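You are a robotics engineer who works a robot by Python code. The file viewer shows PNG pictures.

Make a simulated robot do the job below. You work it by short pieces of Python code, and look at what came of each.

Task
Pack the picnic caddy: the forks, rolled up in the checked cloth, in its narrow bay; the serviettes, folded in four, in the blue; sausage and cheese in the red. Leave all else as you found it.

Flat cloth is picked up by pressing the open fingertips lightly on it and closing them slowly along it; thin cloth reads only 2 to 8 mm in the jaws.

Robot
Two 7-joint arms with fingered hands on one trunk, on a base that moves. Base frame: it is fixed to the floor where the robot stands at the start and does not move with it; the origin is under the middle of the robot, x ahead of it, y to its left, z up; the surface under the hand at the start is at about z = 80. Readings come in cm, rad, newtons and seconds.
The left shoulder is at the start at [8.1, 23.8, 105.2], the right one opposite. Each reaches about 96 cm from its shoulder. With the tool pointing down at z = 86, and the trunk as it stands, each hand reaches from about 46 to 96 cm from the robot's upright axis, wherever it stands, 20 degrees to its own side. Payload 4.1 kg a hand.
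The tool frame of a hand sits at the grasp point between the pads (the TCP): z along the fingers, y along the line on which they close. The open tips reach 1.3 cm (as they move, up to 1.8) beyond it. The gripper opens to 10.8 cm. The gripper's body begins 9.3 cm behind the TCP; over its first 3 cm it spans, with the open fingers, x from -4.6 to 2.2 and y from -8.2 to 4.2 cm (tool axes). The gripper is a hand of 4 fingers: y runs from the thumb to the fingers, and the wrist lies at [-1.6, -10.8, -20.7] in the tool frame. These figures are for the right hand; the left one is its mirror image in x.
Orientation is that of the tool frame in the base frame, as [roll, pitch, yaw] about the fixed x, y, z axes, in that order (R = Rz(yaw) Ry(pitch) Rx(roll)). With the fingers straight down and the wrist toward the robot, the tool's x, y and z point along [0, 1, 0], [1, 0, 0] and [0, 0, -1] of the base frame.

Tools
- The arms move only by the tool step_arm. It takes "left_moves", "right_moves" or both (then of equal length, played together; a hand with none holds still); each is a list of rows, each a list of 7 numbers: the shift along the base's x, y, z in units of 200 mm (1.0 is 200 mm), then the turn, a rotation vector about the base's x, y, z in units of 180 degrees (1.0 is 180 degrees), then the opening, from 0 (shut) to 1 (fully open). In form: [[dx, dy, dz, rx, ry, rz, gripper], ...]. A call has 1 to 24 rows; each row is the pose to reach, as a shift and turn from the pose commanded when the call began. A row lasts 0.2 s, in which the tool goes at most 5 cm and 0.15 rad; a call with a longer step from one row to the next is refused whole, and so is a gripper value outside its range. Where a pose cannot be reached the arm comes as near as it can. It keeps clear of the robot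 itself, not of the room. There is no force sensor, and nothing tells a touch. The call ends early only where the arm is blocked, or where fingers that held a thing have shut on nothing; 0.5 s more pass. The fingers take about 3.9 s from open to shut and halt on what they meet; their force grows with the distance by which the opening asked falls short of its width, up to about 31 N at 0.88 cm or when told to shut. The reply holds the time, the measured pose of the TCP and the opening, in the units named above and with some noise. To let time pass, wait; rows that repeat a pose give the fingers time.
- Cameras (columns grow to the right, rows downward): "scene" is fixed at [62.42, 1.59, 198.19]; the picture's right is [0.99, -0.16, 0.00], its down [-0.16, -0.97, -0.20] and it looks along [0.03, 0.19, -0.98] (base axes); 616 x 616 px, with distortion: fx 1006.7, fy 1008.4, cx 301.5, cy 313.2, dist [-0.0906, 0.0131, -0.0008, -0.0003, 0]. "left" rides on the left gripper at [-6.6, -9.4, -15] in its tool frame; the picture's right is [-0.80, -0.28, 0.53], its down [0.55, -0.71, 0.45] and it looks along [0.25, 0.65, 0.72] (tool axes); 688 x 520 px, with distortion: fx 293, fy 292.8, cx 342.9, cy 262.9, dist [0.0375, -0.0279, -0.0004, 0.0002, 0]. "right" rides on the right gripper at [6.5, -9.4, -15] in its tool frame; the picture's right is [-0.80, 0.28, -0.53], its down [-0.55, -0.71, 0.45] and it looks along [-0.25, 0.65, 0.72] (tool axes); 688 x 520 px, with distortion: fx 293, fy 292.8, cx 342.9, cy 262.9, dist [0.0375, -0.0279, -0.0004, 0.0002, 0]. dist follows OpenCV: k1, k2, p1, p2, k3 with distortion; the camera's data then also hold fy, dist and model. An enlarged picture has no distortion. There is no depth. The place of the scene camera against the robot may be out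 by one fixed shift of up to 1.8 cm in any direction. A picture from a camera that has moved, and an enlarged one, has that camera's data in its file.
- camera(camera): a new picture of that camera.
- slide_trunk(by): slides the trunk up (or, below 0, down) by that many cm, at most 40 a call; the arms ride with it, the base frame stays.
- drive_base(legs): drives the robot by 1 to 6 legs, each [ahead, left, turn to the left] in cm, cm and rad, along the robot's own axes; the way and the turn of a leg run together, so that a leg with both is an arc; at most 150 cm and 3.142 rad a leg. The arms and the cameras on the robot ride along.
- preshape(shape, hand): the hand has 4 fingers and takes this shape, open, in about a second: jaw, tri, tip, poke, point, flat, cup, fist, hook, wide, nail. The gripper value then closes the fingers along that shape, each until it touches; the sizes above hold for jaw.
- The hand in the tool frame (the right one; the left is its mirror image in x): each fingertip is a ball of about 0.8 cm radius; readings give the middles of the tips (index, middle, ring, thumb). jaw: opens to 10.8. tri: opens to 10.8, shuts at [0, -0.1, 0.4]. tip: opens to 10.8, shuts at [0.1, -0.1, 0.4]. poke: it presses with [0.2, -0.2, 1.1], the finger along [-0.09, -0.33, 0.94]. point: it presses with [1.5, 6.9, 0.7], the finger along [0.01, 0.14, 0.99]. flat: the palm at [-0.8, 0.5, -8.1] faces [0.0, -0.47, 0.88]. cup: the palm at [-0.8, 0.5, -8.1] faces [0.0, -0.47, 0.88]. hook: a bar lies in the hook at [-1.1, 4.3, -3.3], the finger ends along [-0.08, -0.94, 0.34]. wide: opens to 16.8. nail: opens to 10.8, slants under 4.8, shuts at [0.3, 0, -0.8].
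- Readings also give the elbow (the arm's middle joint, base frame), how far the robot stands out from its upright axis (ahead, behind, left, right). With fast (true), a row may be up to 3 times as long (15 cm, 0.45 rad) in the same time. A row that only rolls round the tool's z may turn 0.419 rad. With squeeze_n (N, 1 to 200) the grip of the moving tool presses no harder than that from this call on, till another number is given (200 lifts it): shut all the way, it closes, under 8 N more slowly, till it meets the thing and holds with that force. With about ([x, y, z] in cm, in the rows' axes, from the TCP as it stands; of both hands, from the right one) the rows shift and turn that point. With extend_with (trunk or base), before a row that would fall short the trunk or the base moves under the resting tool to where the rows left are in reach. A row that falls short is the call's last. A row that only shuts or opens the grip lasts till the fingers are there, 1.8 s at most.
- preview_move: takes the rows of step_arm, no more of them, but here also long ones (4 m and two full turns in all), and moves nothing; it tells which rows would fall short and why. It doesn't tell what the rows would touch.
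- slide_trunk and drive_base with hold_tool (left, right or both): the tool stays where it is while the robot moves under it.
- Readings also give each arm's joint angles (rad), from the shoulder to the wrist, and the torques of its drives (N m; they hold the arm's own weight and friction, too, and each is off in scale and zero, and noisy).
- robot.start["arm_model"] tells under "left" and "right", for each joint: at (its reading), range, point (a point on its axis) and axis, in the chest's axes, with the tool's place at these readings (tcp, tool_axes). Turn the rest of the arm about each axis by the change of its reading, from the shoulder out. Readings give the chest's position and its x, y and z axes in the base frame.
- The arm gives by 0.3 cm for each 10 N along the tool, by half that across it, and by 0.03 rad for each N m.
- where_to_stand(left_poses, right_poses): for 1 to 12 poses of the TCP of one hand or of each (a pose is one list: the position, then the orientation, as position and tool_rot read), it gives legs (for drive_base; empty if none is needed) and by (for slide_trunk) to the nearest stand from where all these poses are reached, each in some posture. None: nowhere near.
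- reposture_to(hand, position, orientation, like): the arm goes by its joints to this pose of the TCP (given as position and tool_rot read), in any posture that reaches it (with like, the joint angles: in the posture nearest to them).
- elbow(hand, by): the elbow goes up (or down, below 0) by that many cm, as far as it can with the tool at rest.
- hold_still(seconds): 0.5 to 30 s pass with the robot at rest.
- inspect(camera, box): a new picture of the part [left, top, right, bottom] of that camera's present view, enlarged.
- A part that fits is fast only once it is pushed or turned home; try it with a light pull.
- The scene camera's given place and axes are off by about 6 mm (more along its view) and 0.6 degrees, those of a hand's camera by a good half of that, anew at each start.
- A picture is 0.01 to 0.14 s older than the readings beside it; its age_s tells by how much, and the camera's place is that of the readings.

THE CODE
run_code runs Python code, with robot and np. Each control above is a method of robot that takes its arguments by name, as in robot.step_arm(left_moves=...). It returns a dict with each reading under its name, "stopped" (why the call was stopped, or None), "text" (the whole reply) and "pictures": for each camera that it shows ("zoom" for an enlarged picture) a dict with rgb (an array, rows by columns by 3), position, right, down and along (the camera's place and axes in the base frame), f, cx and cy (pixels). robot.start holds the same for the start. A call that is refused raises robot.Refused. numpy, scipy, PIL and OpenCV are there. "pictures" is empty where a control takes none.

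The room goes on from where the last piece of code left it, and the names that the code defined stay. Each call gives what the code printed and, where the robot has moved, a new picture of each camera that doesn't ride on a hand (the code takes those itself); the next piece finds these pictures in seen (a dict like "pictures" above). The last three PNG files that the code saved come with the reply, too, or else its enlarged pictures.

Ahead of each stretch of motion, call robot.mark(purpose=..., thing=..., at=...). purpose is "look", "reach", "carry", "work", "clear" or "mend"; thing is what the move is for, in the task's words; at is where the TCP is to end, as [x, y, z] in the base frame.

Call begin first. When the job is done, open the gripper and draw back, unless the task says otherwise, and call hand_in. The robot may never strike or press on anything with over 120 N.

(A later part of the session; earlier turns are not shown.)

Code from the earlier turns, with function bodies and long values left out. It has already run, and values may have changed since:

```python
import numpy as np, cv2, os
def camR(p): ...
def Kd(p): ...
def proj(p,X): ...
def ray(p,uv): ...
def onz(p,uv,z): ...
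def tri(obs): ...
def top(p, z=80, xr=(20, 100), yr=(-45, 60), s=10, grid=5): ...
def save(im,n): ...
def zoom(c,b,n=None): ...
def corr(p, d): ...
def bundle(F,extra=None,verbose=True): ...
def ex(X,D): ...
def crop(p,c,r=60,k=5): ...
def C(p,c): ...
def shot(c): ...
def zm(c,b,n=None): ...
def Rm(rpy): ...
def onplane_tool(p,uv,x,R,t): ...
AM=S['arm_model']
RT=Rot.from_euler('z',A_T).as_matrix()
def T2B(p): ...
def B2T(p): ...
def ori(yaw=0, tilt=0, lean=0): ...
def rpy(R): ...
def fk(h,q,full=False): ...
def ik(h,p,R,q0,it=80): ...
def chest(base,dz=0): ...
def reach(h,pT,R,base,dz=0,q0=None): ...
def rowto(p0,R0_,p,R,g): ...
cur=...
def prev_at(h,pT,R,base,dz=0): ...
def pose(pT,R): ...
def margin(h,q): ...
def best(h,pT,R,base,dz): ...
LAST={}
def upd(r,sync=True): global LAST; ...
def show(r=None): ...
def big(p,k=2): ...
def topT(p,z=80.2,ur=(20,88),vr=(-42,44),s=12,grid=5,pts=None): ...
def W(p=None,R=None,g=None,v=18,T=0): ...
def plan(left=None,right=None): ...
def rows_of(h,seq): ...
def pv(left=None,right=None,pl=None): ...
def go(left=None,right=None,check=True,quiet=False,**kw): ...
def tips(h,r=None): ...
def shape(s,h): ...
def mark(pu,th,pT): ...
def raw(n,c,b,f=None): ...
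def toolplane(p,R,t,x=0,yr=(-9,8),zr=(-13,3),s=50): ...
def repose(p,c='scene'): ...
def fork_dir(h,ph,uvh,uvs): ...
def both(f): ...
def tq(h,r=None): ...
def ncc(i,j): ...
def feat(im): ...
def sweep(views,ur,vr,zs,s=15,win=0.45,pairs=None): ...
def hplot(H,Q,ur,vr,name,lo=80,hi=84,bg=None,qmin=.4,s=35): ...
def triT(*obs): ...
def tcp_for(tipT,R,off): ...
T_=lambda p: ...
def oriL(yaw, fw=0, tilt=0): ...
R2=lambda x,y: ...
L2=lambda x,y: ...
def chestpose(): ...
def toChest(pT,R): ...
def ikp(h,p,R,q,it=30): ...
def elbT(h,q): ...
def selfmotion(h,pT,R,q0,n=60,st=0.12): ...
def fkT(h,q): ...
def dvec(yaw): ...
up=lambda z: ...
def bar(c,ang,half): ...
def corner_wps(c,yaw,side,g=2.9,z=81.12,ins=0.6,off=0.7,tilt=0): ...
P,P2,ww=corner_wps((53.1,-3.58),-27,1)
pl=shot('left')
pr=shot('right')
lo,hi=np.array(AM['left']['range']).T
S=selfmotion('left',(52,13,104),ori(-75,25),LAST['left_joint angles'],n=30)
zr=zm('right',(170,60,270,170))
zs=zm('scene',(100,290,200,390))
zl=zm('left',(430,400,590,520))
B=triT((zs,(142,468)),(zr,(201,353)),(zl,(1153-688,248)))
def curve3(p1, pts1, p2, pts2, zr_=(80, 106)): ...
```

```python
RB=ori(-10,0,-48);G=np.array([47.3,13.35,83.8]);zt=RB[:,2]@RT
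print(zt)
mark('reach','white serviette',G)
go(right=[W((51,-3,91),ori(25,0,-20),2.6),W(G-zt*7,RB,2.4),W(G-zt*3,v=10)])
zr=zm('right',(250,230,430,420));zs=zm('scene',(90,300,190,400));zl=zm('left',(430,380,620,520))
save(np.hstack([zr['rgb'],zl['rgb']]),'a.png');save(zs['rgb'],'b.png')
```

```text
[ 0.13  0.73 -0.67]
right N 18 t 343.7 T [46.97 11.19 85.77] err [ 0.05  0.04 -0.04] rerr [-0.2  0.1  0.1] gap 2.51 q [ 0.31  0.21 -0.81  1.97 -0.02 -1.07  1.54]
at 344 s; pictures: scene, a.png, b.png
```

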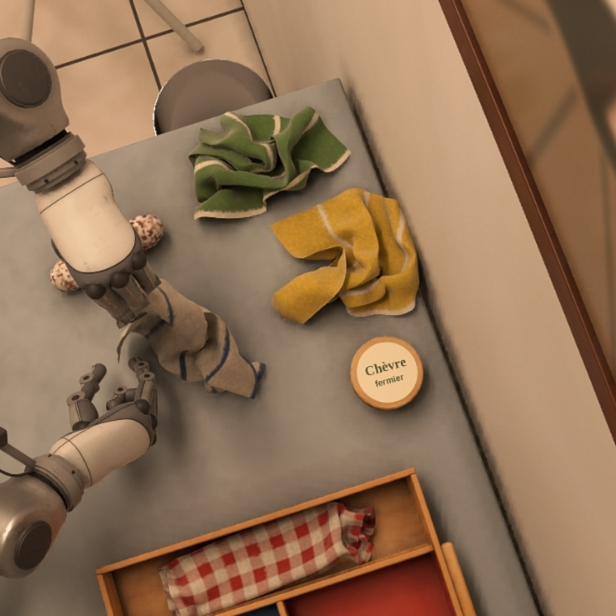

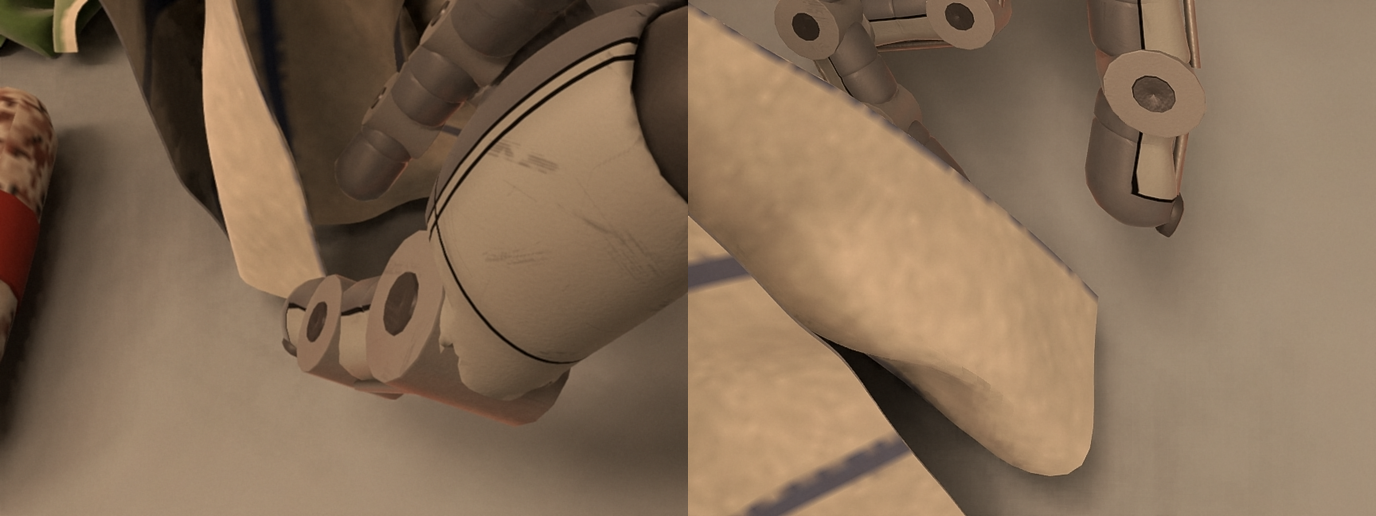

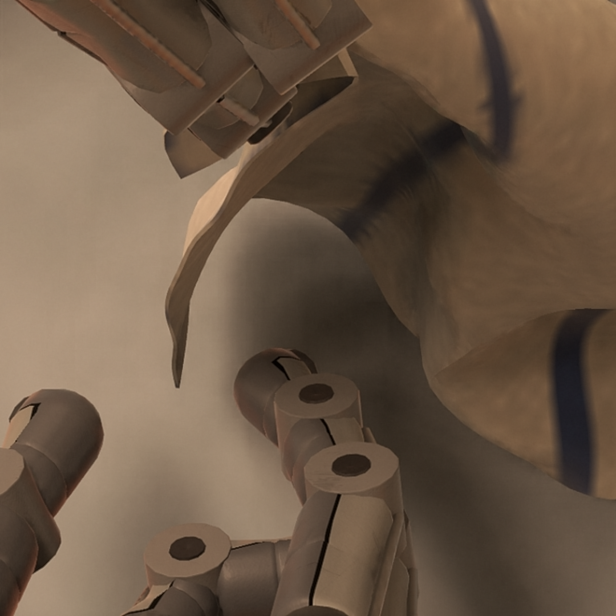

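```python
G2=G+(0.2,0.1,0)
go(right=[W(G2,v=6),W(None,None,0,T=1.2)])
Lp=[np.array(x) for x in ((53,14,104.5),(55.5,15.5,106),(58,16.7,107.5),(60,17.2,109))]
dirs=[(0.2,0.28,0.94),(0.15,0.7,0.7),(0.07,0.94,0.33),(0,1,0)]
Rp=[l-20.2*np.array(d)/np.linalg.norm(d) for l,d in zip(Lp,dirs)]
L=[W(p,R) for p,R in zip(Lp,(ori(-66,20),ori(-55,12),ori(-48,6),ori(-48,5)))]
R=[W(p,R_) for p,R_ in zip(Rp,(ori(-7,3,-44),ori(0,10,-32),ori(10,15,-18),ori(20,20,-5)))]
pl_=plan(L,R);q=np.array(LAST['left_joint angles'])
for p,Rw,g in pl_['left'][::2]:
    pc,Rc=toChest(B2T(p),Rw);q,_=ikp('left',pc,Rc,q);print(q.round(2))
print(pv(pl=pl_))
```

```text
right N 10 t 347.5 T [47.55 13.45 83.82] err [0.05 0.   0.02] rerr [-0.2  0.1  0.1] gap 0.46 q [ 0.37  0.22 -0.9   1.87 -0.07 -1.    1.66]
[ 1.72  1.17 -2.08  1.92  0.51  0.3   1.03]
[ 1.83  1.16 -2.15  1.96  0.54  0.13  1.14]
[ 2.    1.09 -2.32  1.93  0.6   0.08  1.26]
[ 2.14  0.99 -2.48  1.88  0.69  0.1   1.37]
[ 2.2   0.91 -2.59  1.81  0.72  0.19  1.41]
[ 2.23  0.87 -2.64  1.76  0.74  0.26  1.43]
(True, 11, 'every row is in reach\nleft fingertips at the last pose, as now bent (base frame): [[56.4, 26.7, 108.8], [56.3, 28.2, 115.3], [57.1, 29.8, 116.0], [55.7, 27.4, 108.7]]\nright fingertips at the last pose, as now bent (base frame): [[60.3, 7.8, 109.0], [58.3, 4.8, 114.5], [58.7, 2.9, 115.0], [59.0, 6.9, 108.5]]')
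at 348 s; pictures: scene
```

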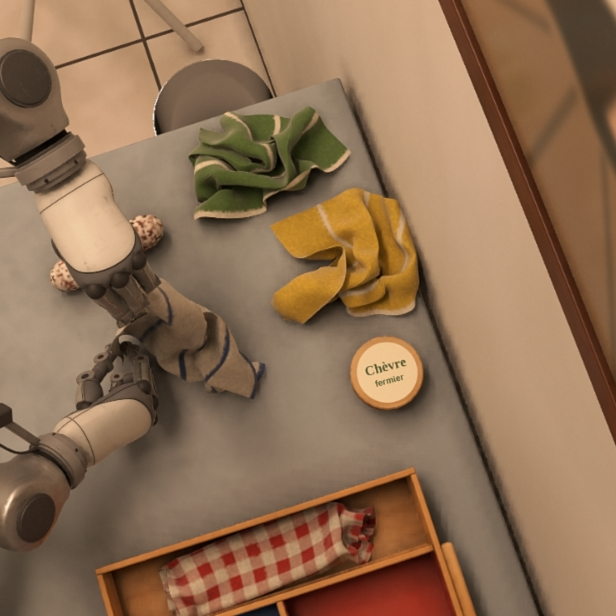

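```python
q0=np.array(LAST['left_joint angles']);print(LAST['right_finger_gap'])
def simik(h,pl_,q):
    out=[]
    for p,Rw,g in pl_[h]:
        pc,Rc=toChest(B2T(p),Rw);q,_=ikp(h,pc,Rc,q);out.append(q)
    return np.array(out)
for tgt,Rt_ in (((60,17.2,109),ori(-48,0)),((60,17.2,109),ori(-35,0)),((58,17.2,108),ori(-35,10))):
    S=selfmotion('left',tgt,Rt_,[1.2,0.9,-1.2,1.7,1.2,-1.0,0.5],n=20)
    q1=min([q for q in S if q[5]<-0.5],key=lambda q:np.linalg.norm(q-q0));print('q1',q1.round(2),elbT('left',q1).round(0))
    for s in np.linspace(0,1,6):
        t,Rt,pts=fkT('left',q0+(q1-q0)*s);print('  ',t.round(1),(Rt[:,2]@RT).round(2),(Rt[:,1]@RT).round(2))
```

```text
0.46
q1 [ 1.82  1.06 -1.74  1.78  1.78 -0.65  0.2 ] [ 28.  47. 137.]
   [ 51.7  13.  104.2] [ 0.11 -0.41 -0.9 ] [ 0.23 -0.87  0.43]
   [ 58.1  13.7 106.7] [ 0.25 -0.35 -0.9 ] [ 0.37 -0.83  0.42]
   [ 62.3  15.2 108.3] [ 0.3  -0.25 -0.92] [ 0.5  -0.78  0.38]
   [ 63.9  16.7 108.9] [ 0.27 -0.15 -0.95] [ 0.61 -0.74  0.29]
   [ 63.1  17.5 108.9] [ 0.16 -0.06 -0.99] [ 0.67 -0.72  0.15]
   [ 60.   17.2 109. ] [-0. -0. -1.] [ 0.67 -0.74  0.  ]
q1 [ 1.99  1.03 -2.02  1.86  1.57 -0.51  0.67] [ 27.  45. 142.]
   [ 51.7  13.  104.2] [ 0.11 -0.41 -0.9 ] [ 0.23 -0.87  0.43]
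   [ 56.5  13.2 106.1] [ 0.19 -0.35 -0.92] [ 0.39 -0.83  0.4 ]
   [ 59.8  14.1 107.5] [ 0.22 -0.27 -0.94] [ 0.53 -0.77  0.35]
   [ 61.5  15.2 108.3] [ 0.19 -0.18 -0.96] [ 0.66 -0.71  0.26]
   [ 61.6  16.3 108.7] [ 0.12 -0.09 -0.99] [ 0.76 -0.64  0.15]
   [ 60.   17.2 109. ] [-0. -0. -1.] [ 0.82 -0.57  0.  ]
q1 [ 1.75  1.18 -1.81  2.03  1.01 -0.52  1.02] [ 25.  52. 135.]
   [ 51.7  13.  104.2] [ 0.11 -0.41 -0.9 ] [ 0.23 -0.87  0.43]
   [ 54.5  13.1 105.4] [ 0.17 -0.37 -0.91] [ 0.37 -0.84  0.4 ]
   [ 56.5  13.7 106.5] [ 0.2  -0.31 -0.93] [ 0.5  -0.78  0.37]
   [ 57.8  14.6 107.2] [ 0.21 -0.24 -0.95] [ 0.62 -0.72  0.32]
   [ 58.3  15.8 107.7] [ 0.19 -0.17 -0.97] [ 0.72 -0.64  0.25]
   [ 58.   17.2 108. ] [ 0.14 -0.1  -0.98] [ 0.81 -0.56  0.17]
at 348 s; pictures: none, as the robot has not moved
```

```python
t0,R0_,_=fkT('left',q0);t1,R1_,_=fkT('left',q1);off0=B2T(cur['left'][0])-t0
L=[];R=[]
for s,d,R_ in zip((.25,.5,.75,1),[(0.26,0.28,0.92),(0.2,0.7,0.7),(0.09,0.94,0.33),(0,1,0)],(ori(-7,3,-44),ori(0,10,-32),ori(10,15,-18),ori(20,20,-5))):
    t,Rt,_=fkT('left',q0+(q1-q0)*s);t=t+off0*(1-s)+up(s*1.0)
    L.append(W(t,Rt,v=13));R.append(W(t-20.2*np.array(d)/np.linalg.norm(d),R_,v=13))
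print(simik('left',plan(L,R),q0)[::2].round(2))
mark('work','white serviette',L[-1]['p'])
go(left=L,right=R)
pl=shot('left');pr=shot('right');ps=shot('scene')
save(np.hstack([pl['rgb'],pr['rgb']]),'a.png')
```

```text
[[ 1.7   1.16 -2.06  1.89  0.52  0.33  1.01]
 [ 1.71  1.17 -2.01  1.91  0.57  0.19  1.05]
 [ 1.72  1.17 -1.99  1.93  0.6   0.08  1.09]
 [ 1.75  1.17 -1.99  1.94  0.62 -0.    1.13]
 [ 1.79  1.17 -2.01  1.95  0.65 -0.09  1.18]
 [ 1.85  1.16 -2.05  1.97  0.7  -0.17  1.22]
 [ 1.94  1.14 -2.13  1.99  0.79 -0.24  1.26]
 [ 2.01  1.12 -2.19  2.01  0.87 -0.3   1.27]]
left N 15 t 351.4 T [ 58.02  17.21 109.  ] err [ 0.02  0.01 -0.  ] rerr [ 0.2 -0.1  0.1] gap 0.08 q [ 2.02  1.14 -2.18  2.03  0.87 -0.32  1.27]
right N 15 t 351.4 T [ 58.15  -3.02 108.94] err [ 0.15 -0.02 -0.06] rerr [-0.4  0.1 -0.2] gap 0.36 q [ 1.    0.76 -0.81  2.11  0.55 -1.33  1.06]
at 352 s; pictures: scene, a.png
```

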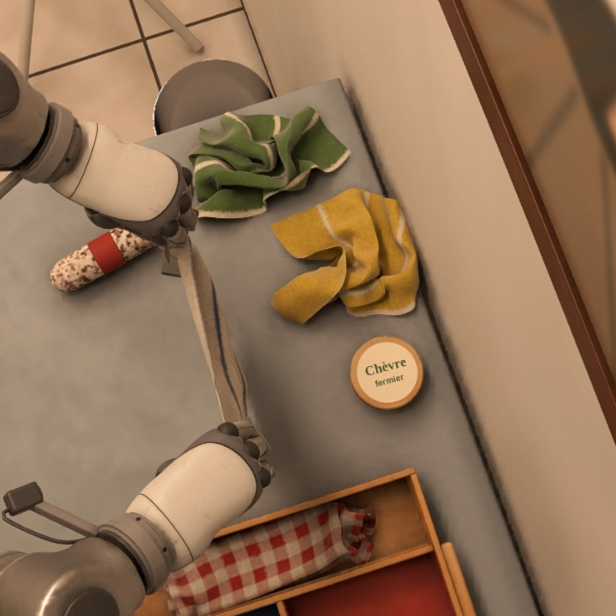

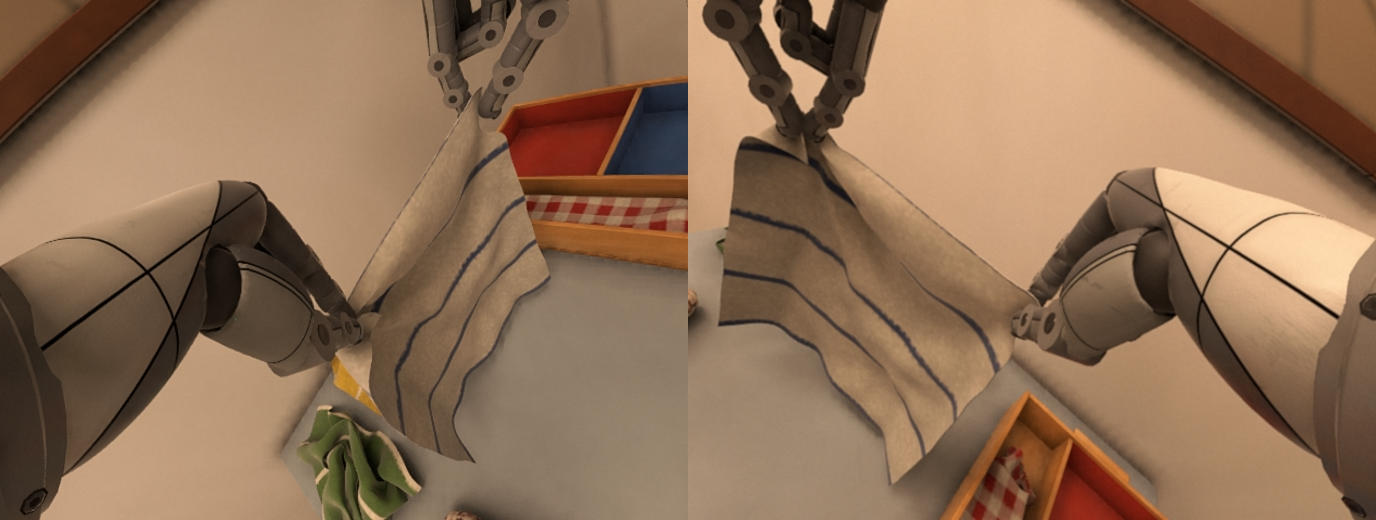

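```python
print(triT((pl,(475,461)),(pr,(31,325))),triT((pl,(549,277)),(pr,(204,485))))
S=selfmotion('left',(58,17.2,109),cur['left'][1],LAST['left_joint angles'],n=24)
for q in S[::3]: print(q.round(2),elbT('left',q).round(0))
```

```text
(array([55.68, 20.39, 84.97]), [0.24, 0.24]) (array([57.25, -3.38, 83.09]), [0.29, 0.29])
[ 0.87  0.61 -0.35  1.99  0.89 -1.56  0.35] [ 28.  43. 104.]
[ 0.93  0.8  -0.54  2.01  0.99 -1.37  0.47] [ 28.  48. 109.]
[ 1.04  0.95 -0.74  2.02  1.05 -1.19  0.58] [ 27.  51. 115.]
[ 1.18  1.07 -0.97  2.03  1.09 -1.01  0.67] [ 27.  53. 120.]
[ 1.35  1.15 -1.22  2.04  1.11 -0.85  0.76] [ 26.  54. 126.]
[ 1.53  1.19 -1.48  2.04  1.1  -0.71  0.85] [ 25.  53. 130.]
[ 1.71  1.2  -1.73  2.04  1.07 -0.57  0.95] [ 25.  52. 135.]
[ 1.88  1.17 -1.98  2.03  1.   -0.43  1.08] [ 25.  50. 138.]
[ 2.01  1.13 -2.18  2.01  0.88 -0.3   1.26] [ 25.  48. 141.]
[ 2.1   1.09 -2.33  1.98  0.69 -0.2   1.48] [ 25.  47. 143.]
[ 2.14  1.06 -2.43  1.94  0.46 -0.12  1.73] [ 25.  46. 144.]
[ 2.16  1.04 -2.47  1.9   0.22 -0.07  1.98] [ 25.  45. 145.]
[ 2.16  1.03 -2.49  1.85 -0.02 -0.02  2.23] [ 25.  45. 145.]
[ 2.16  1.03 -2.48  1.79 -0.27  0.03  2.48] [ 25.  45. 145.]
[ 2.14  1.04 -2.43  1.75 -0.52  0.09  2.72] [ 25.  45. 145.]
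[ 2.11  1.06 -2.35  1.7  -0.77  0.15  2.95] [ 25.  46. 144.]
[ 2.04  1.09 -2.22  1.67 -1.01  0.24  3.15] [ 25.  47. 142.]
at 352 s; pictures: none, as the robot has not moved
```

```python
mark('work','white serviette',(38,15.5,89))
r=robot.elbow(hand='left',by=-27);upd(r,sync=False);print(r['left_joint angles'],r['stopped'])
L=[W((56.5,16.2,106),ori(-45,5),v=10),W((51,15.6,102.3),ori(-58,0),v=10),W((44,15.5,95.5),oriL(-72,0),v=11),W((37.5,15.5,89),oriL(-80,0),v=11)]
R=[W((56.5,-4.0,106.5),ori(20,20),v=10),W((51,-4.6,103),ori(22,18),v=10),W((44,-4.7,96),ori(25,12),v=11),W((37.5,-4.7,89.3),ori(30,5),v=11)]
pl_=plan(L,R);print(simik('left',pl_,np.array(LAST['left_joint angles']))[::4].round(2),simik('right',pl_,np.array(LAST['right_joint angles']))[::4].round(2))
go(left=L,right=R)
pl=shot('left');pr=shot('right');ps=shot('scene')
save(np.hstack([pl['rgb'],pr['rgb']]),'a.png')
zs=zm('scene',(20,280,290,560));save(topT(zs,80.25,(34,64),(-10,26),28,2),'b.png')
```

```text
[1.04, 0.962, -0.747, 2.035, 1.052, -1.187, 0.588] None
[[ 1.05  0.95 -0.76  2.01  1.11 -1.17  0.51]
 [ 1.03  0.96 -0.81  2.05  1.32 -1.19  0.24]
 [ 0.9   1.   -0.83  2.18  1.36 -1.12  0.04]
 [ 0.76  1.03 -0.89  2.29  1.29 -1.05 -0.08]] [[ 0.98  0.76 -0.83  2.12  0.51 -1.34  1.05]
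 [ 0.88  0.8  -0.89  2.28  0.42 -1.39  1.07]
 [ 0.76  0.81 -0.97  2.4   0.36 -1.42  1.09]
 [ 0.66  0.81 -1.07  2.46  0.31 -1.42  1.07]]
left N 15 t 357.6 T [37.47 15.52 88.99] err [-0.03  0.02 -0.01] rerr [-0.1  0.2  0.2] gap 0.08 q [ 0.71  1.03 -0.91  2.33  1.25 -1.04 -0.1 ]
right N 15 t 357.6 T [37.55 -4.74 89.29] err [ 0.05 -0.04 -0.01] rerr [ 0.1 -0.2 -0.2] gap 0.34 q [ 0.62  0.81 -1.11  2.47  0.28 -1.42  1.05]
at 358 s; pictures: scene, a.png, b.png
```

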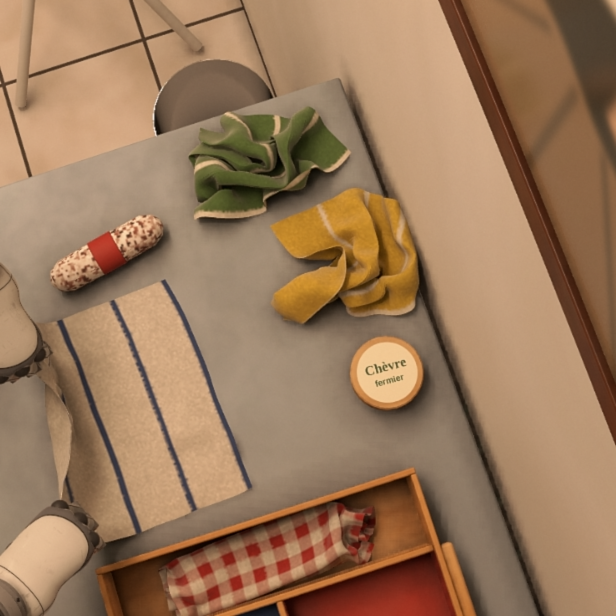

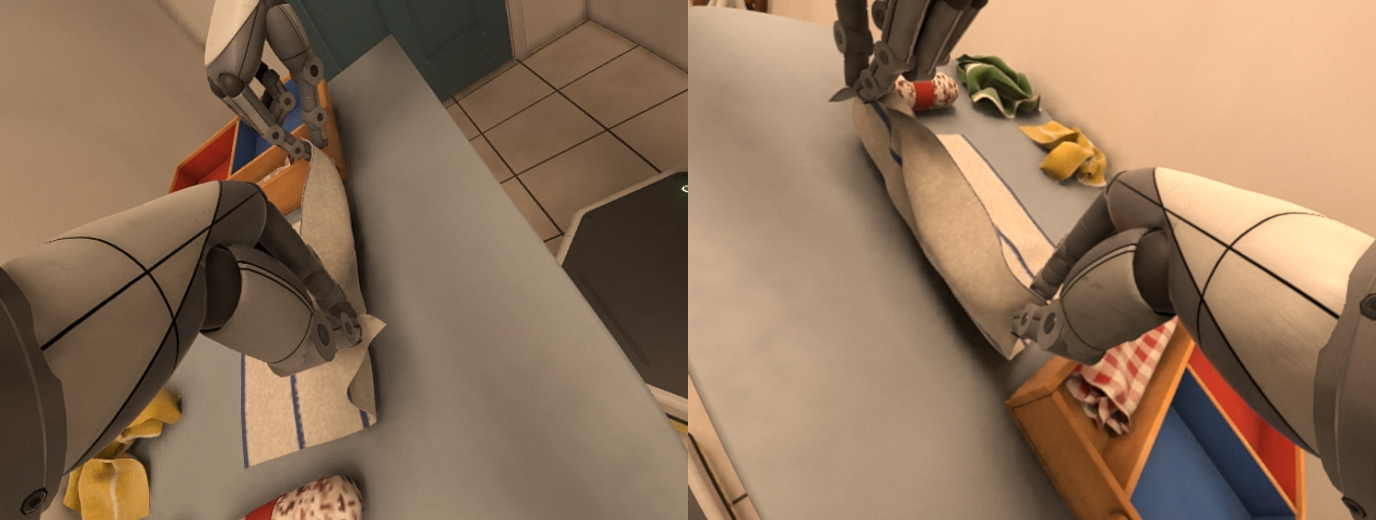

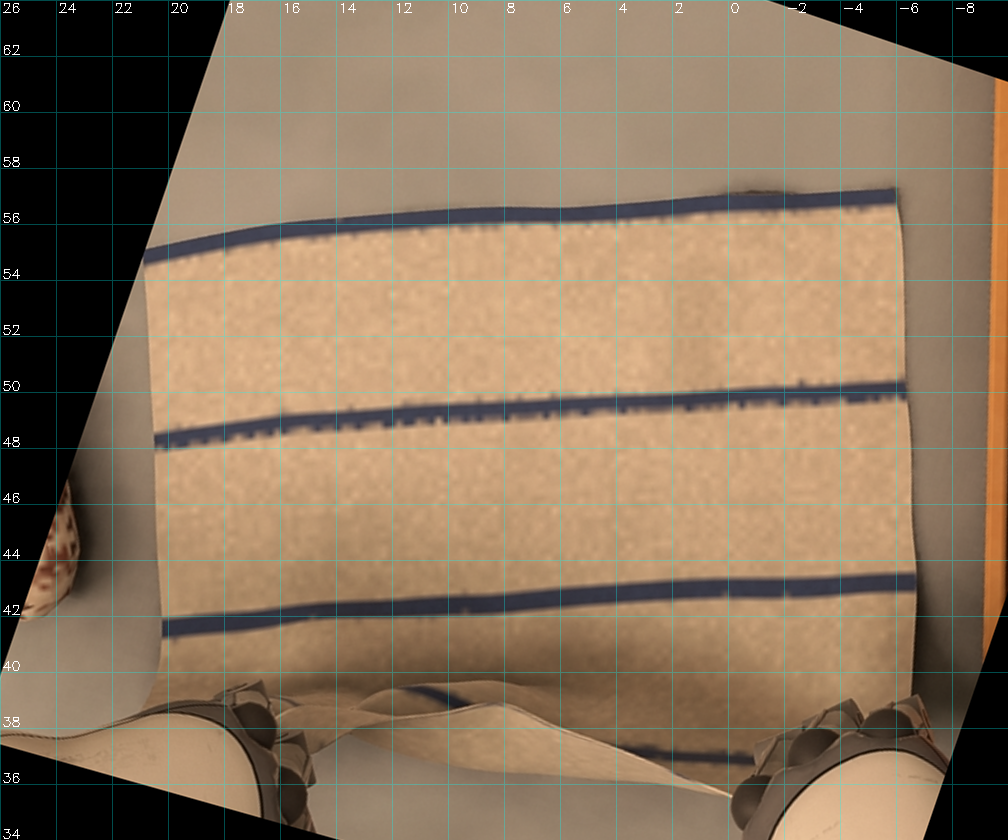

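```python
mark('work','white serviette',(54.8,16.3,81.6))
L=[W((41.5,15.9,91.3),oriL(-82,5),v=11),W((48.3,16.2,89.6),oriL(-84,15),v=11),W((53,16.3,85.5),oriL(-85,25),v=10),W((54.6,16.3,83),oriL(-85,28),v=6)]
R=[W((43,-4.8,91.8),ori(32,0),v=11),W((50,-4.8,90),ori(35,-10),v=11),W((54.6,-4.8,85.8),ori(38,-20),v=10),W((56,-4.8,83.2),ori(40,-25),v=6)]
go(left=L,right=R)
pl=shot('left');pr=shot('right')
save(np.hstack([pl['rgb'],pr['rgb']]),'a.png')
zl=zm('left',(280,250,480,420));zr=zm('right',(230,230,430,400));save(np.hstack([zl['rgb'],zr['rgb']]),'c.png')
zs=zm('scene',(20,260,310,560));save(topT(zs,80.5,(36,64),(-10,26),28,2),'b.png')
```

```text
left N 13 t 362.4 T [54.63 16.27 82.94] err [ 0.03 -0.03 -0.06] rerr [-0.   0.   0.2] gap 0.08 q [ 1.06  0.55 -0.91  1.02  1.88 -1.5  -0.79]
right N 13 t 362.4 T [56.05 -4.74 83.19] err [ 0.05  0.06 -0.01] rerr [ 0.1 -0.1  0.2] gap 0.34 q [ 1.07  0.57 -1.13  1.54  1.11 -1.35  0.44]
at 364 s; pictures: scene, a.png, c.png, b.png
```

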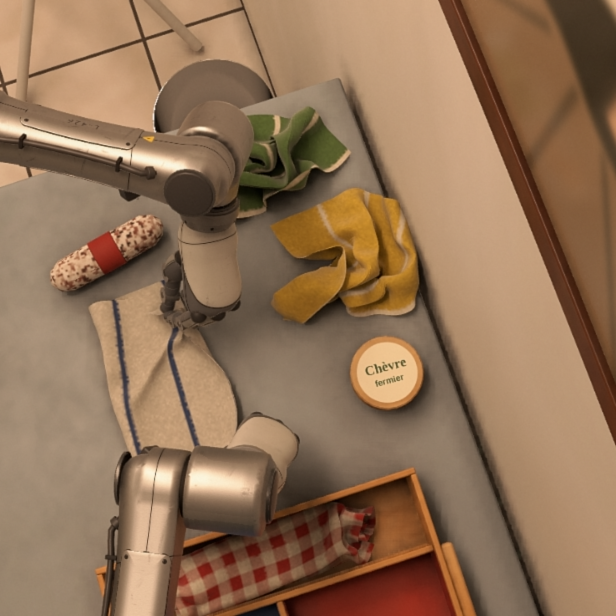

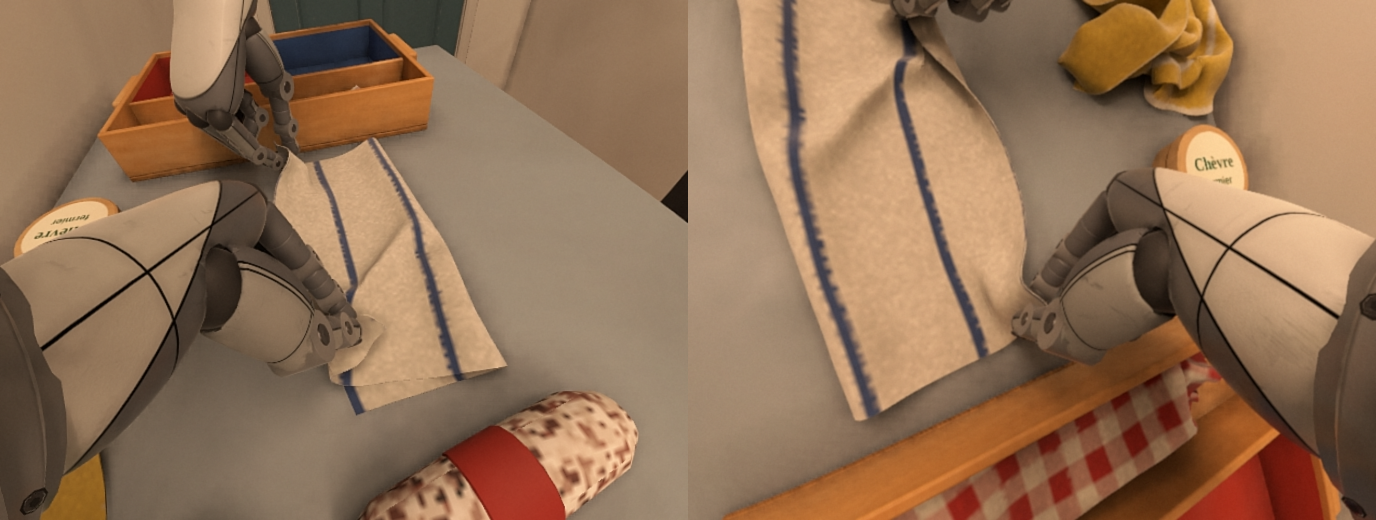

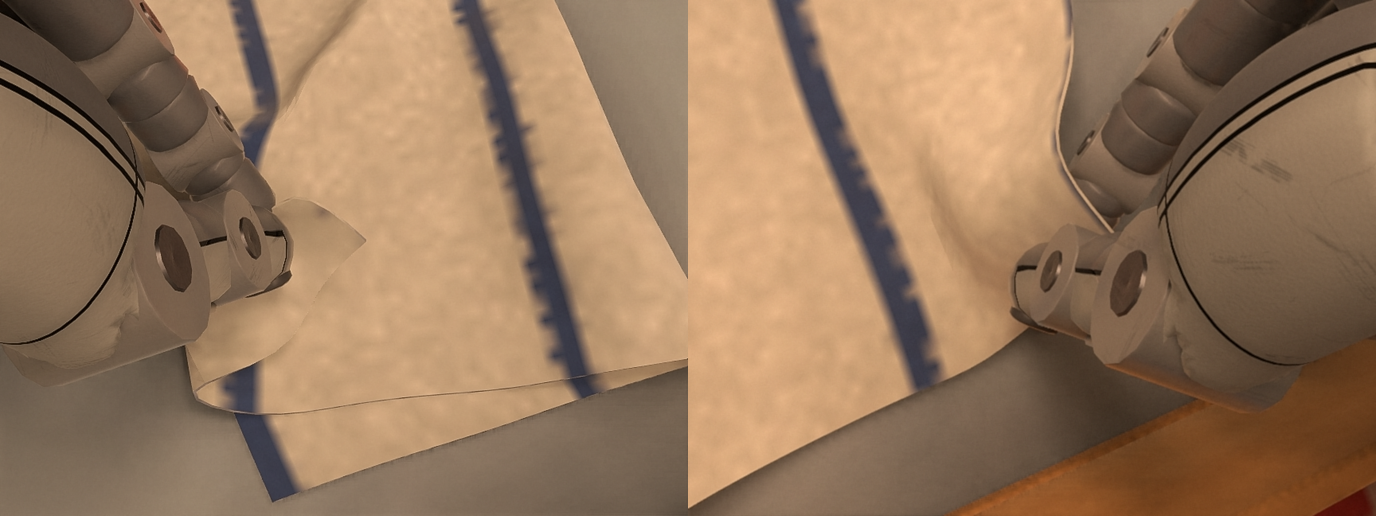

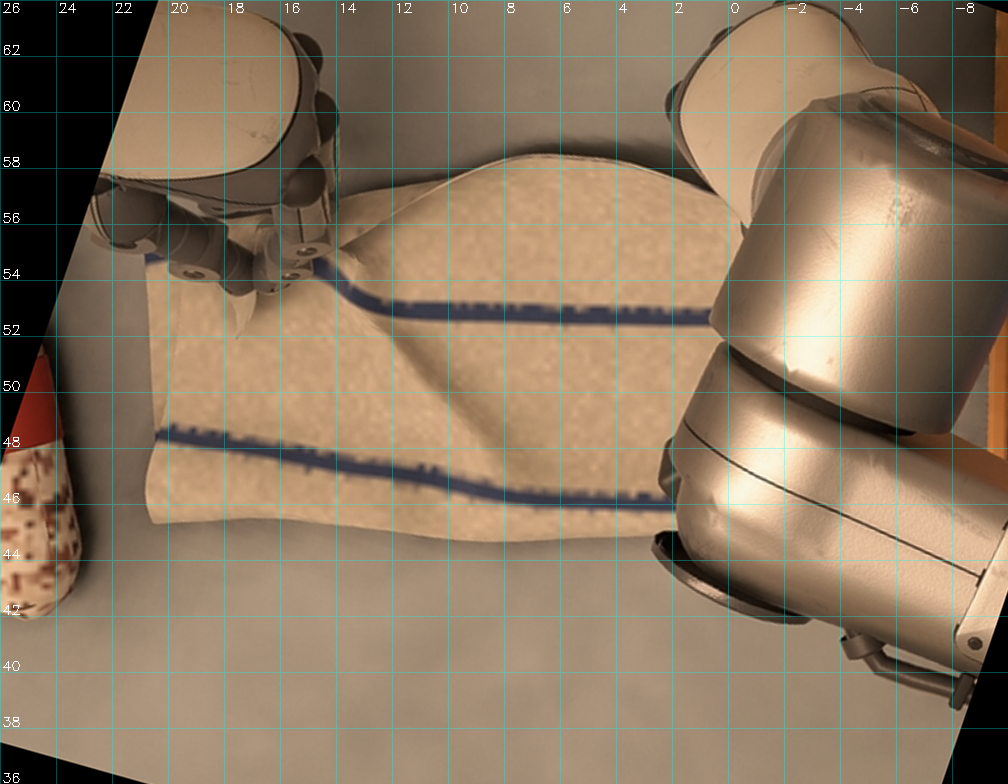

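```python
mark('mend','white serviette',(48.6,16.6,85.3))
L=[W((47.5,16.6,88.5),oriL(-85,28),v=12),W((39.5,16.8,89.6),oriL(-85,25),v=12),W((44.5,16.8,88.3),oriL(-85,38),v=9),W((48.4,16.8,85.4),oriL(-85,46),v=8)]
R=[W((49.5,-4.8,89),ori(38,-15),v=12),W((41.5,-4.9,90.6),ori(35,-8),v=12),W((48,-4.9,89),ori(38,-15),v=9),W((53,-4.9,85),ori(40,-25),v=8)]
go(left=L,right=R)
pl=shot('left');pr=shot('right')
save(np.hstack([pl['rgb'],pr['rgb']]),'a.png')
zl=zm('left',(280,250,480,420));zr=zm('right',(230,230,430,400));save(np.hstack([zl['rgb'],zr['rgb']]),'c.png')
zs=zm('scene',(20,260,310,560));save(topT(zs,80.5,(36,64),(-10,26),28,2),'b.png')
```

```text
left N 16 t 367.5 T [48.43 16.73 85.34] err [ 0.03 -0.07 -0.06] rerr [-0.1  0.1  0.1] gap 0.08 q [ 1.04  0.57 -0.92  1.04  2.06 -1.67 -0.62]
right N 16 t 367.5 T [52.99 -4.89 84.98] err [-0.01  0.01 -0.02] rerr [-0.   0.   0.2] gap 0.34 q [ 1.06  0.62 -1.12  1.7   1.1  -1.4   0.52]
at 369 s; pictures: scene, a.png, c.png, b.png
```

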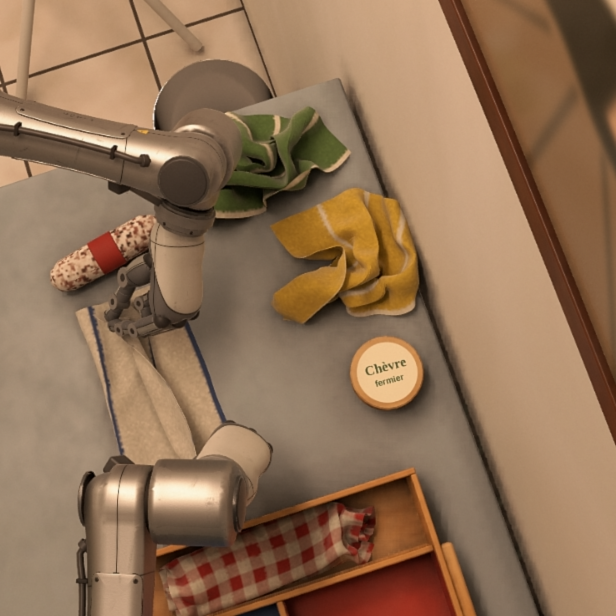

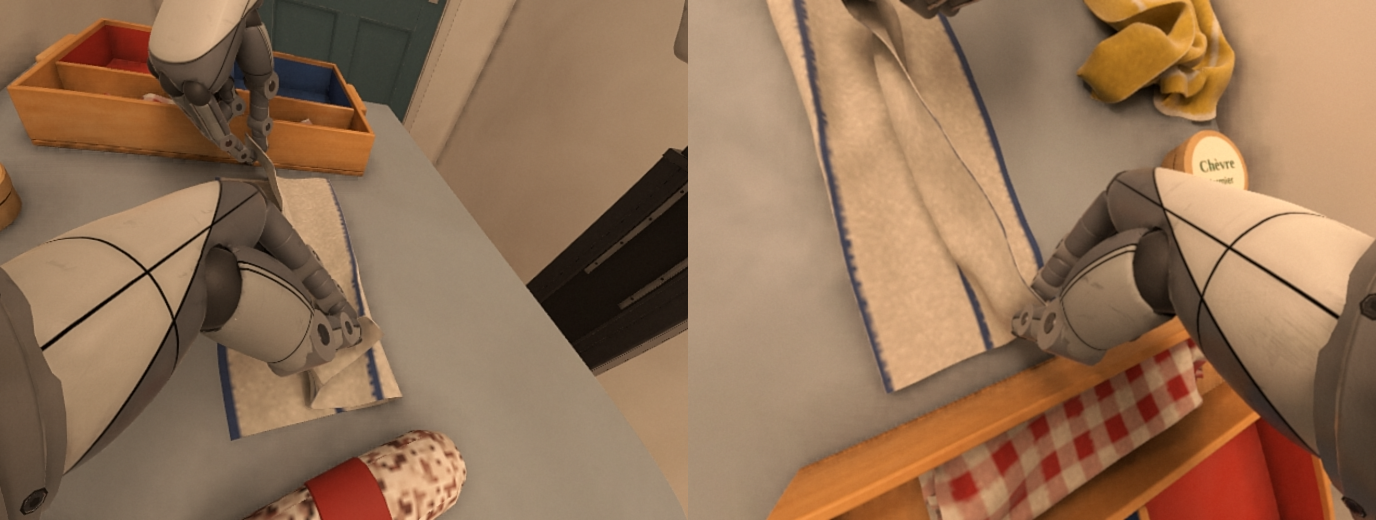

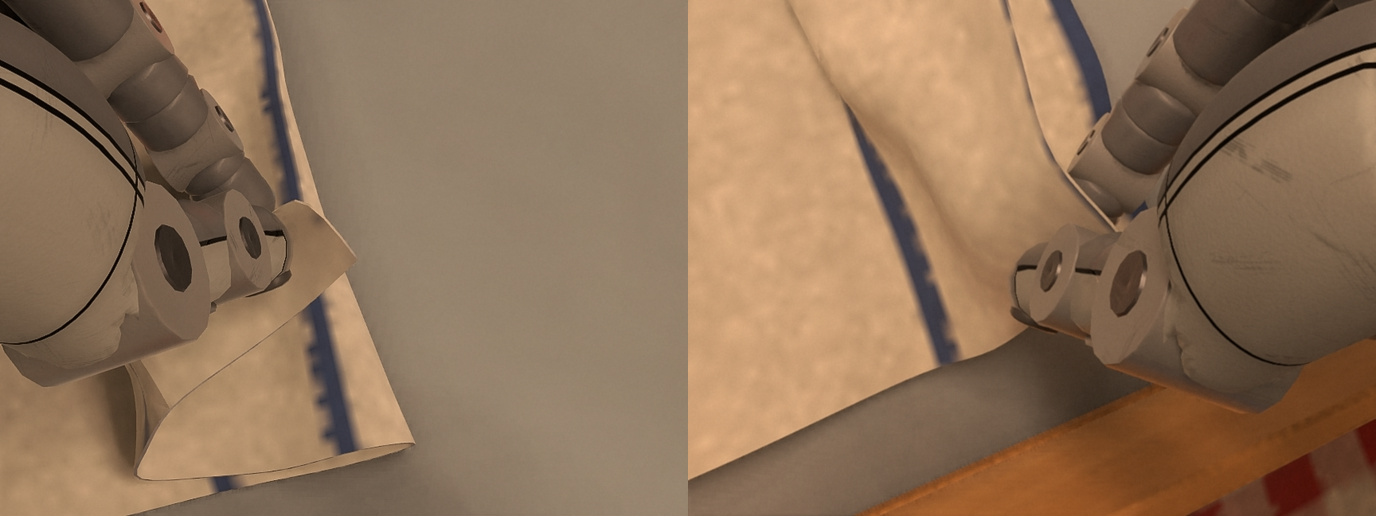

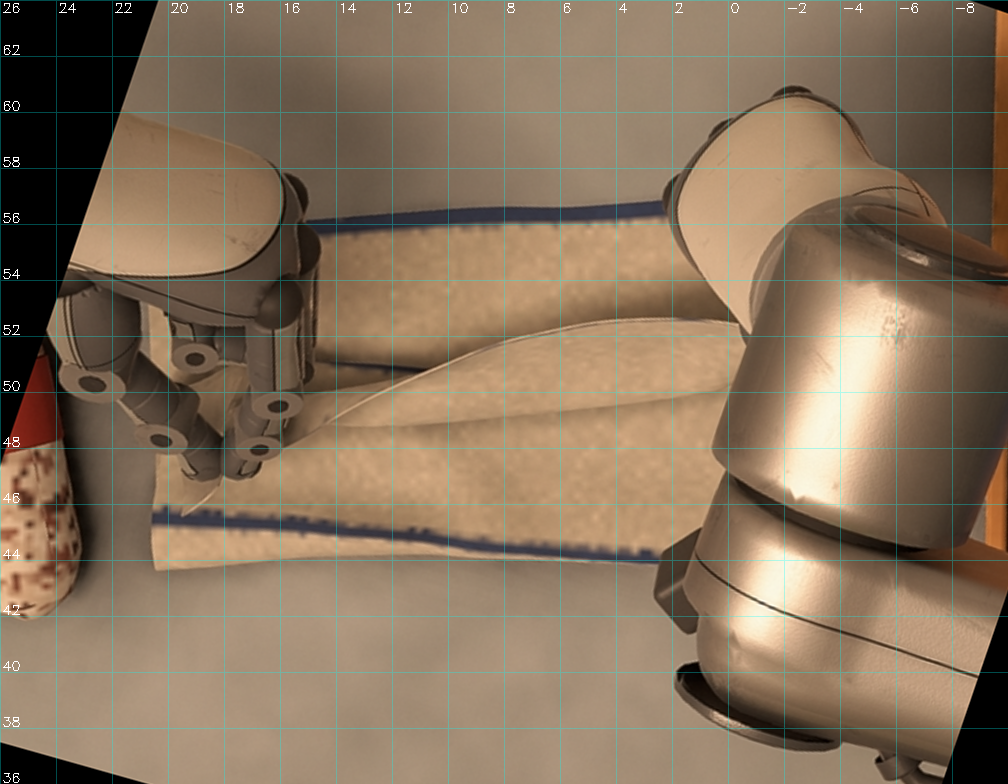

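```python
mark('mend','white serviette',(64,16,89))
L=[W((46.5,16.5,97),oriL(-78,20),v=16),W((44,16.3,108.5),oriL(-62,5),v=16),W((44.5,16.2,106.5),oriL(-62,5),T=.6),W((50,16.2,102.3),oriL(-70,8),v=11),W((57,16.2,95.5),oriL(-78,10),v=11),W((63,16.2,89.5),oriL(-82,10),v=11)]
R=[W((48.5,-4.8,97),ori(42,-10),v=16),W((45,-4.7,108.5),ori(45,0),v=16),W((45.5,-4.7,106.5),ori(45,0),T=.6),W((51,-4.7,102.3),ori(40,0),v=11),W((58,-4.7,95.5),ori(35,0),v=11),W((64,-4.7,89.5),ori(30,0),v=11)]
pl_=plan(L,R);print(np.hstack([simik('left',pl_,np.array(LAST['left_joint angles']))[::3],simik('right',pl_,np.array(LAST['right_joint angles']))[::3]]).round(2))
print(pv(pl=pl_)[:2])
```

```text
[[ 1.03  0.63 -0.92  1.18  2.05 -1.61 -0.57  1.06  0.65 -1.11  1.75  1.1  -1.4   0.55]
 [ 1.03  0.88 -0.88  1.71  1.92 -1.35 -0.34  1.04  0.78 -1.    2.05  1.06 -1.4   0.66]
 [ 1.11  1.08 -0.83  2.11  1.71 -1.19  0.08  1.08  0.9  -0.85  2.27  1.13 -1.4   0.74]
 [ 1.14  1.14 -0.82  2.22  1.61 -1.18  0.26  1.1   0.93 -0.8   2.32  1.17 -1.4   0.75]
 [ 1.11  1.09 -0.85  2.15  1.6  -1.16  0.16  1.06  0.91 -0.84  2.27  1.09 -1.37  0.73]
 [ 1.12  0.96 -0.89  1.84  1.72 -1.21 -0.18  1.03  0.83 -0.9   2.09  0.98 -1.31  0.7 ]
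 [ 1.13  0.82 -0.91  1.56  1.77 -1.26 -0.45  1.    0.76 -0.94  1.92  0.9  -1.23  0.65]
 [ 1.15  0.67 -0.93  1.23  1.79 -1.3  -0.71  0.99  0.68 -0.98  1.71  0.83 -1.14  0.62]]
(True, 24)
at 369 s; pictures: scene
```

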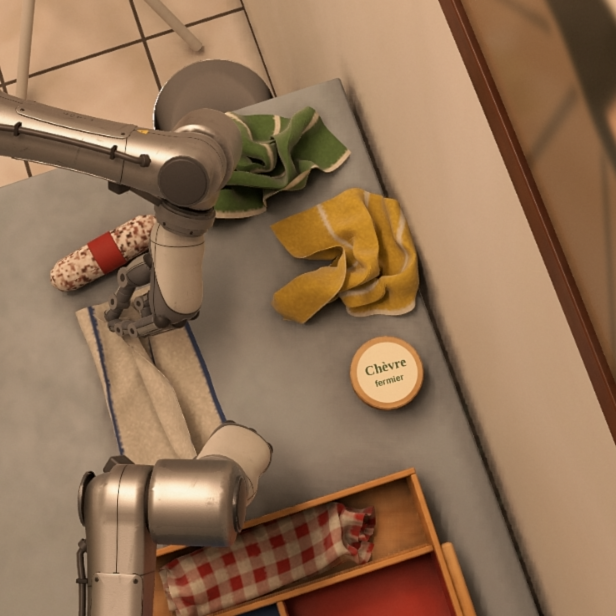

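```python
go(left=[W((46.5,16.5,97),oriL(-78,20),v=16),W((44,16.3,109),oriL(-64,5),v=14)],right=[W((48.5,-4.8,97),ori(42,-10),v=16),W((45,-4.7,109),ori(45,0),v=14)])
go(left=[W((45.5,16.2,106),oriL(-66,5),v=8),W((50.5,16.2,102.3),oriL(-72,8),v=10),W((57,16.2,96),oriL(-78,8),v=11),W((62.5,16.2,90),oriL(-82,5),v=11)],
   right=[W((46.5,-4.7,106.5),ori(44,0),v=8),W((51.5,-4.7,102.8),ori(40,0),v=10),W((58,-4.7,96.3),ori(35,0),v=11),W((63.5,-4.7,90.3),ori(30,3),v=11)])
pl=shot('left');pr=shot('right')
save(np.hstack([pl['rgb'],pr['rgb']]),'a.png')
zs=zm('scene',(20,260,330,560));save(topT(zs,80.25,(38,68),(-10,26),28,2),'b.png')
```

```text
left N 10 t 374.1 T [ 43.97  16.24 108.95] err [-0.03 -0.06 -0.05] rerr [-0.3  0.2 -0.2] gap 0.08 q [ 1.16  1.14 -0.8   2.21  1.66 -1.19  0.21]
right N 10 t 374.1 T [ 45.04  -4.63 108.96] err [ 0.04  0.07 -0.04] rerr [-0.1 -0.1 -0.1] gap 0.32 q [ 1.13  0.94 -0.79  2.33  1.19 -1.41  0.76]
left N 15 t 377.9 T [62.49 16.16 89.91] err [-0.01 -0.04 -0.09] rerr [ 0.   0.  -0.1] gap 0.08 q [ 1.12  0.66 -0.9   1.24  1.72 -1.25 -0.77]
right N 15 t 377.9 T [63.5  -4.65 90.29] err [ 0.    0.05 -0.01] rerr [-0.1  0.1  0.2] gap 0.32 q [ 0.96  0.66 -0.98  1.68  0.76 -1.08  0.64]
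at 379 s; pictures: scene, a.png, b.png
```

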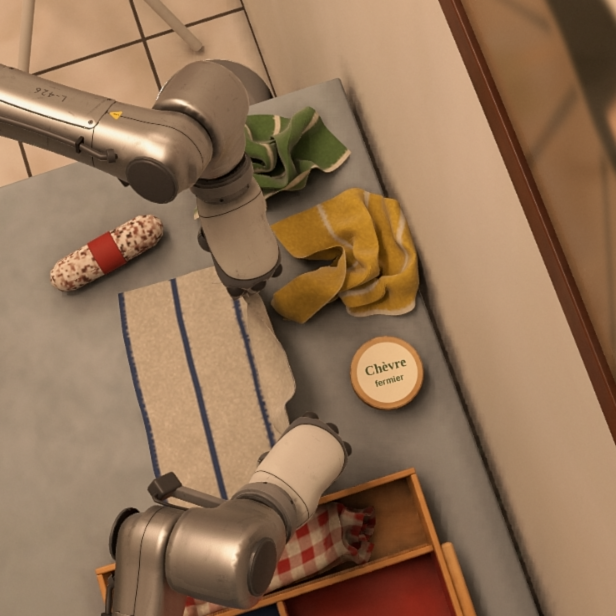

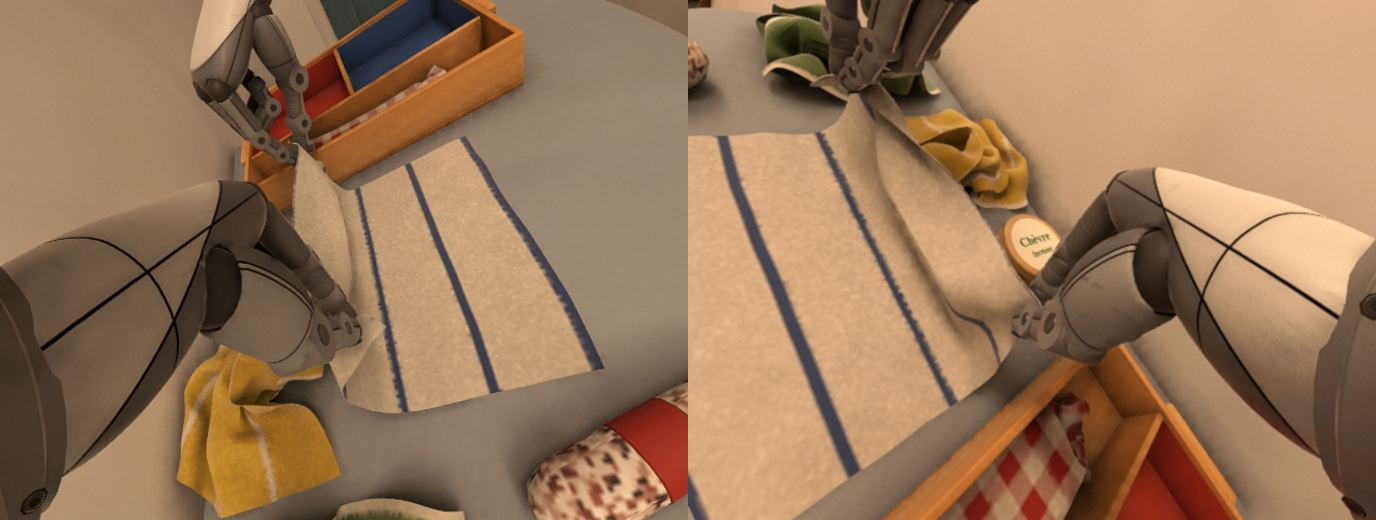

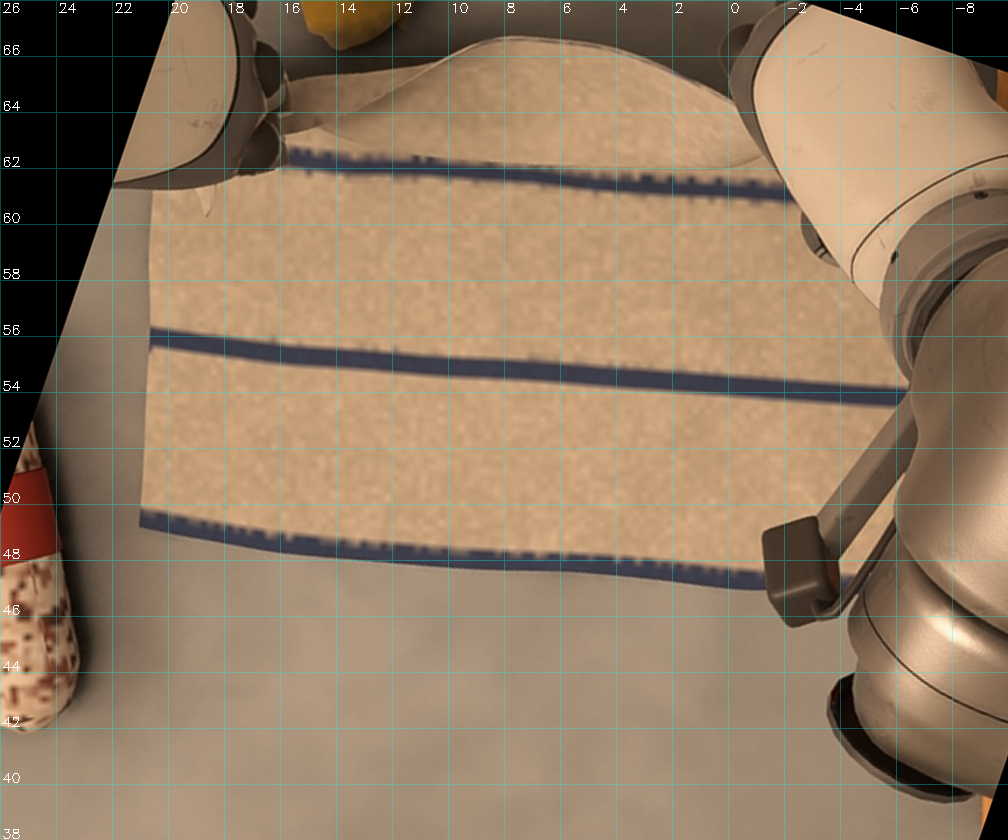

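```python
print(B2T(onz(pl,(466,137),80.25)).round(1),B2T(onz(pl,(604,368),80.25)).round(1))
mark('work','white serviette',(50.8,17.5,82.3))
go(left=[W((57.5,17,89),oriL(-85,-3),v=11),W((53,17.4,85.6),oriL(-88,-10),v=10),W((51.0,17.5,82.8),oriL(-90,-12),v=6)],
   right=[W((56.5,-4.8,89.3),ori(22,18),v=11),W((51,-4.8,85.8),ori(12,32),v=10),W((48.6,-4.8,83),ori(8,40),v=6)])
pl=shot('left');pr=shot('right')
save(np.hstack([pl['rgb'],pr['rgb']]),'a.png')
zl=zm('left',(280,250,480,420));zr=zm('right',(230,230,430,400));save(np.hstack([zl['rgb'],zr['rgb']]),'c.png')
zs=zm('scene',(20,250,330,560));save(topT(zs,80.5,(38,68),(-10,26),28,2),'b.png')
```

```text
[46.9 -5.6 80.2] [49.3 20.9 80.2]
left N 11 t 382.4 T [51.   17.51 82.81] err [-0.    0.01  0.01] rerr [0.  0.3 0.2] gap 0.08 q [ 0.8   0.9  -0.98  1.89  1.36 -0.92 -0.68]
right N 11 t 382.4 T [48.64 -4.83 82.97] err [ 0.04 -0.03 -0.03] rerr [ 0.2  0.1 -0.2] gap 0.32 q [ 0.21  0.48 -0.93  1.91 -0.8  -0.94  1.34]
at 384 s; pictures: scene, a.png, c.png, b.png
```

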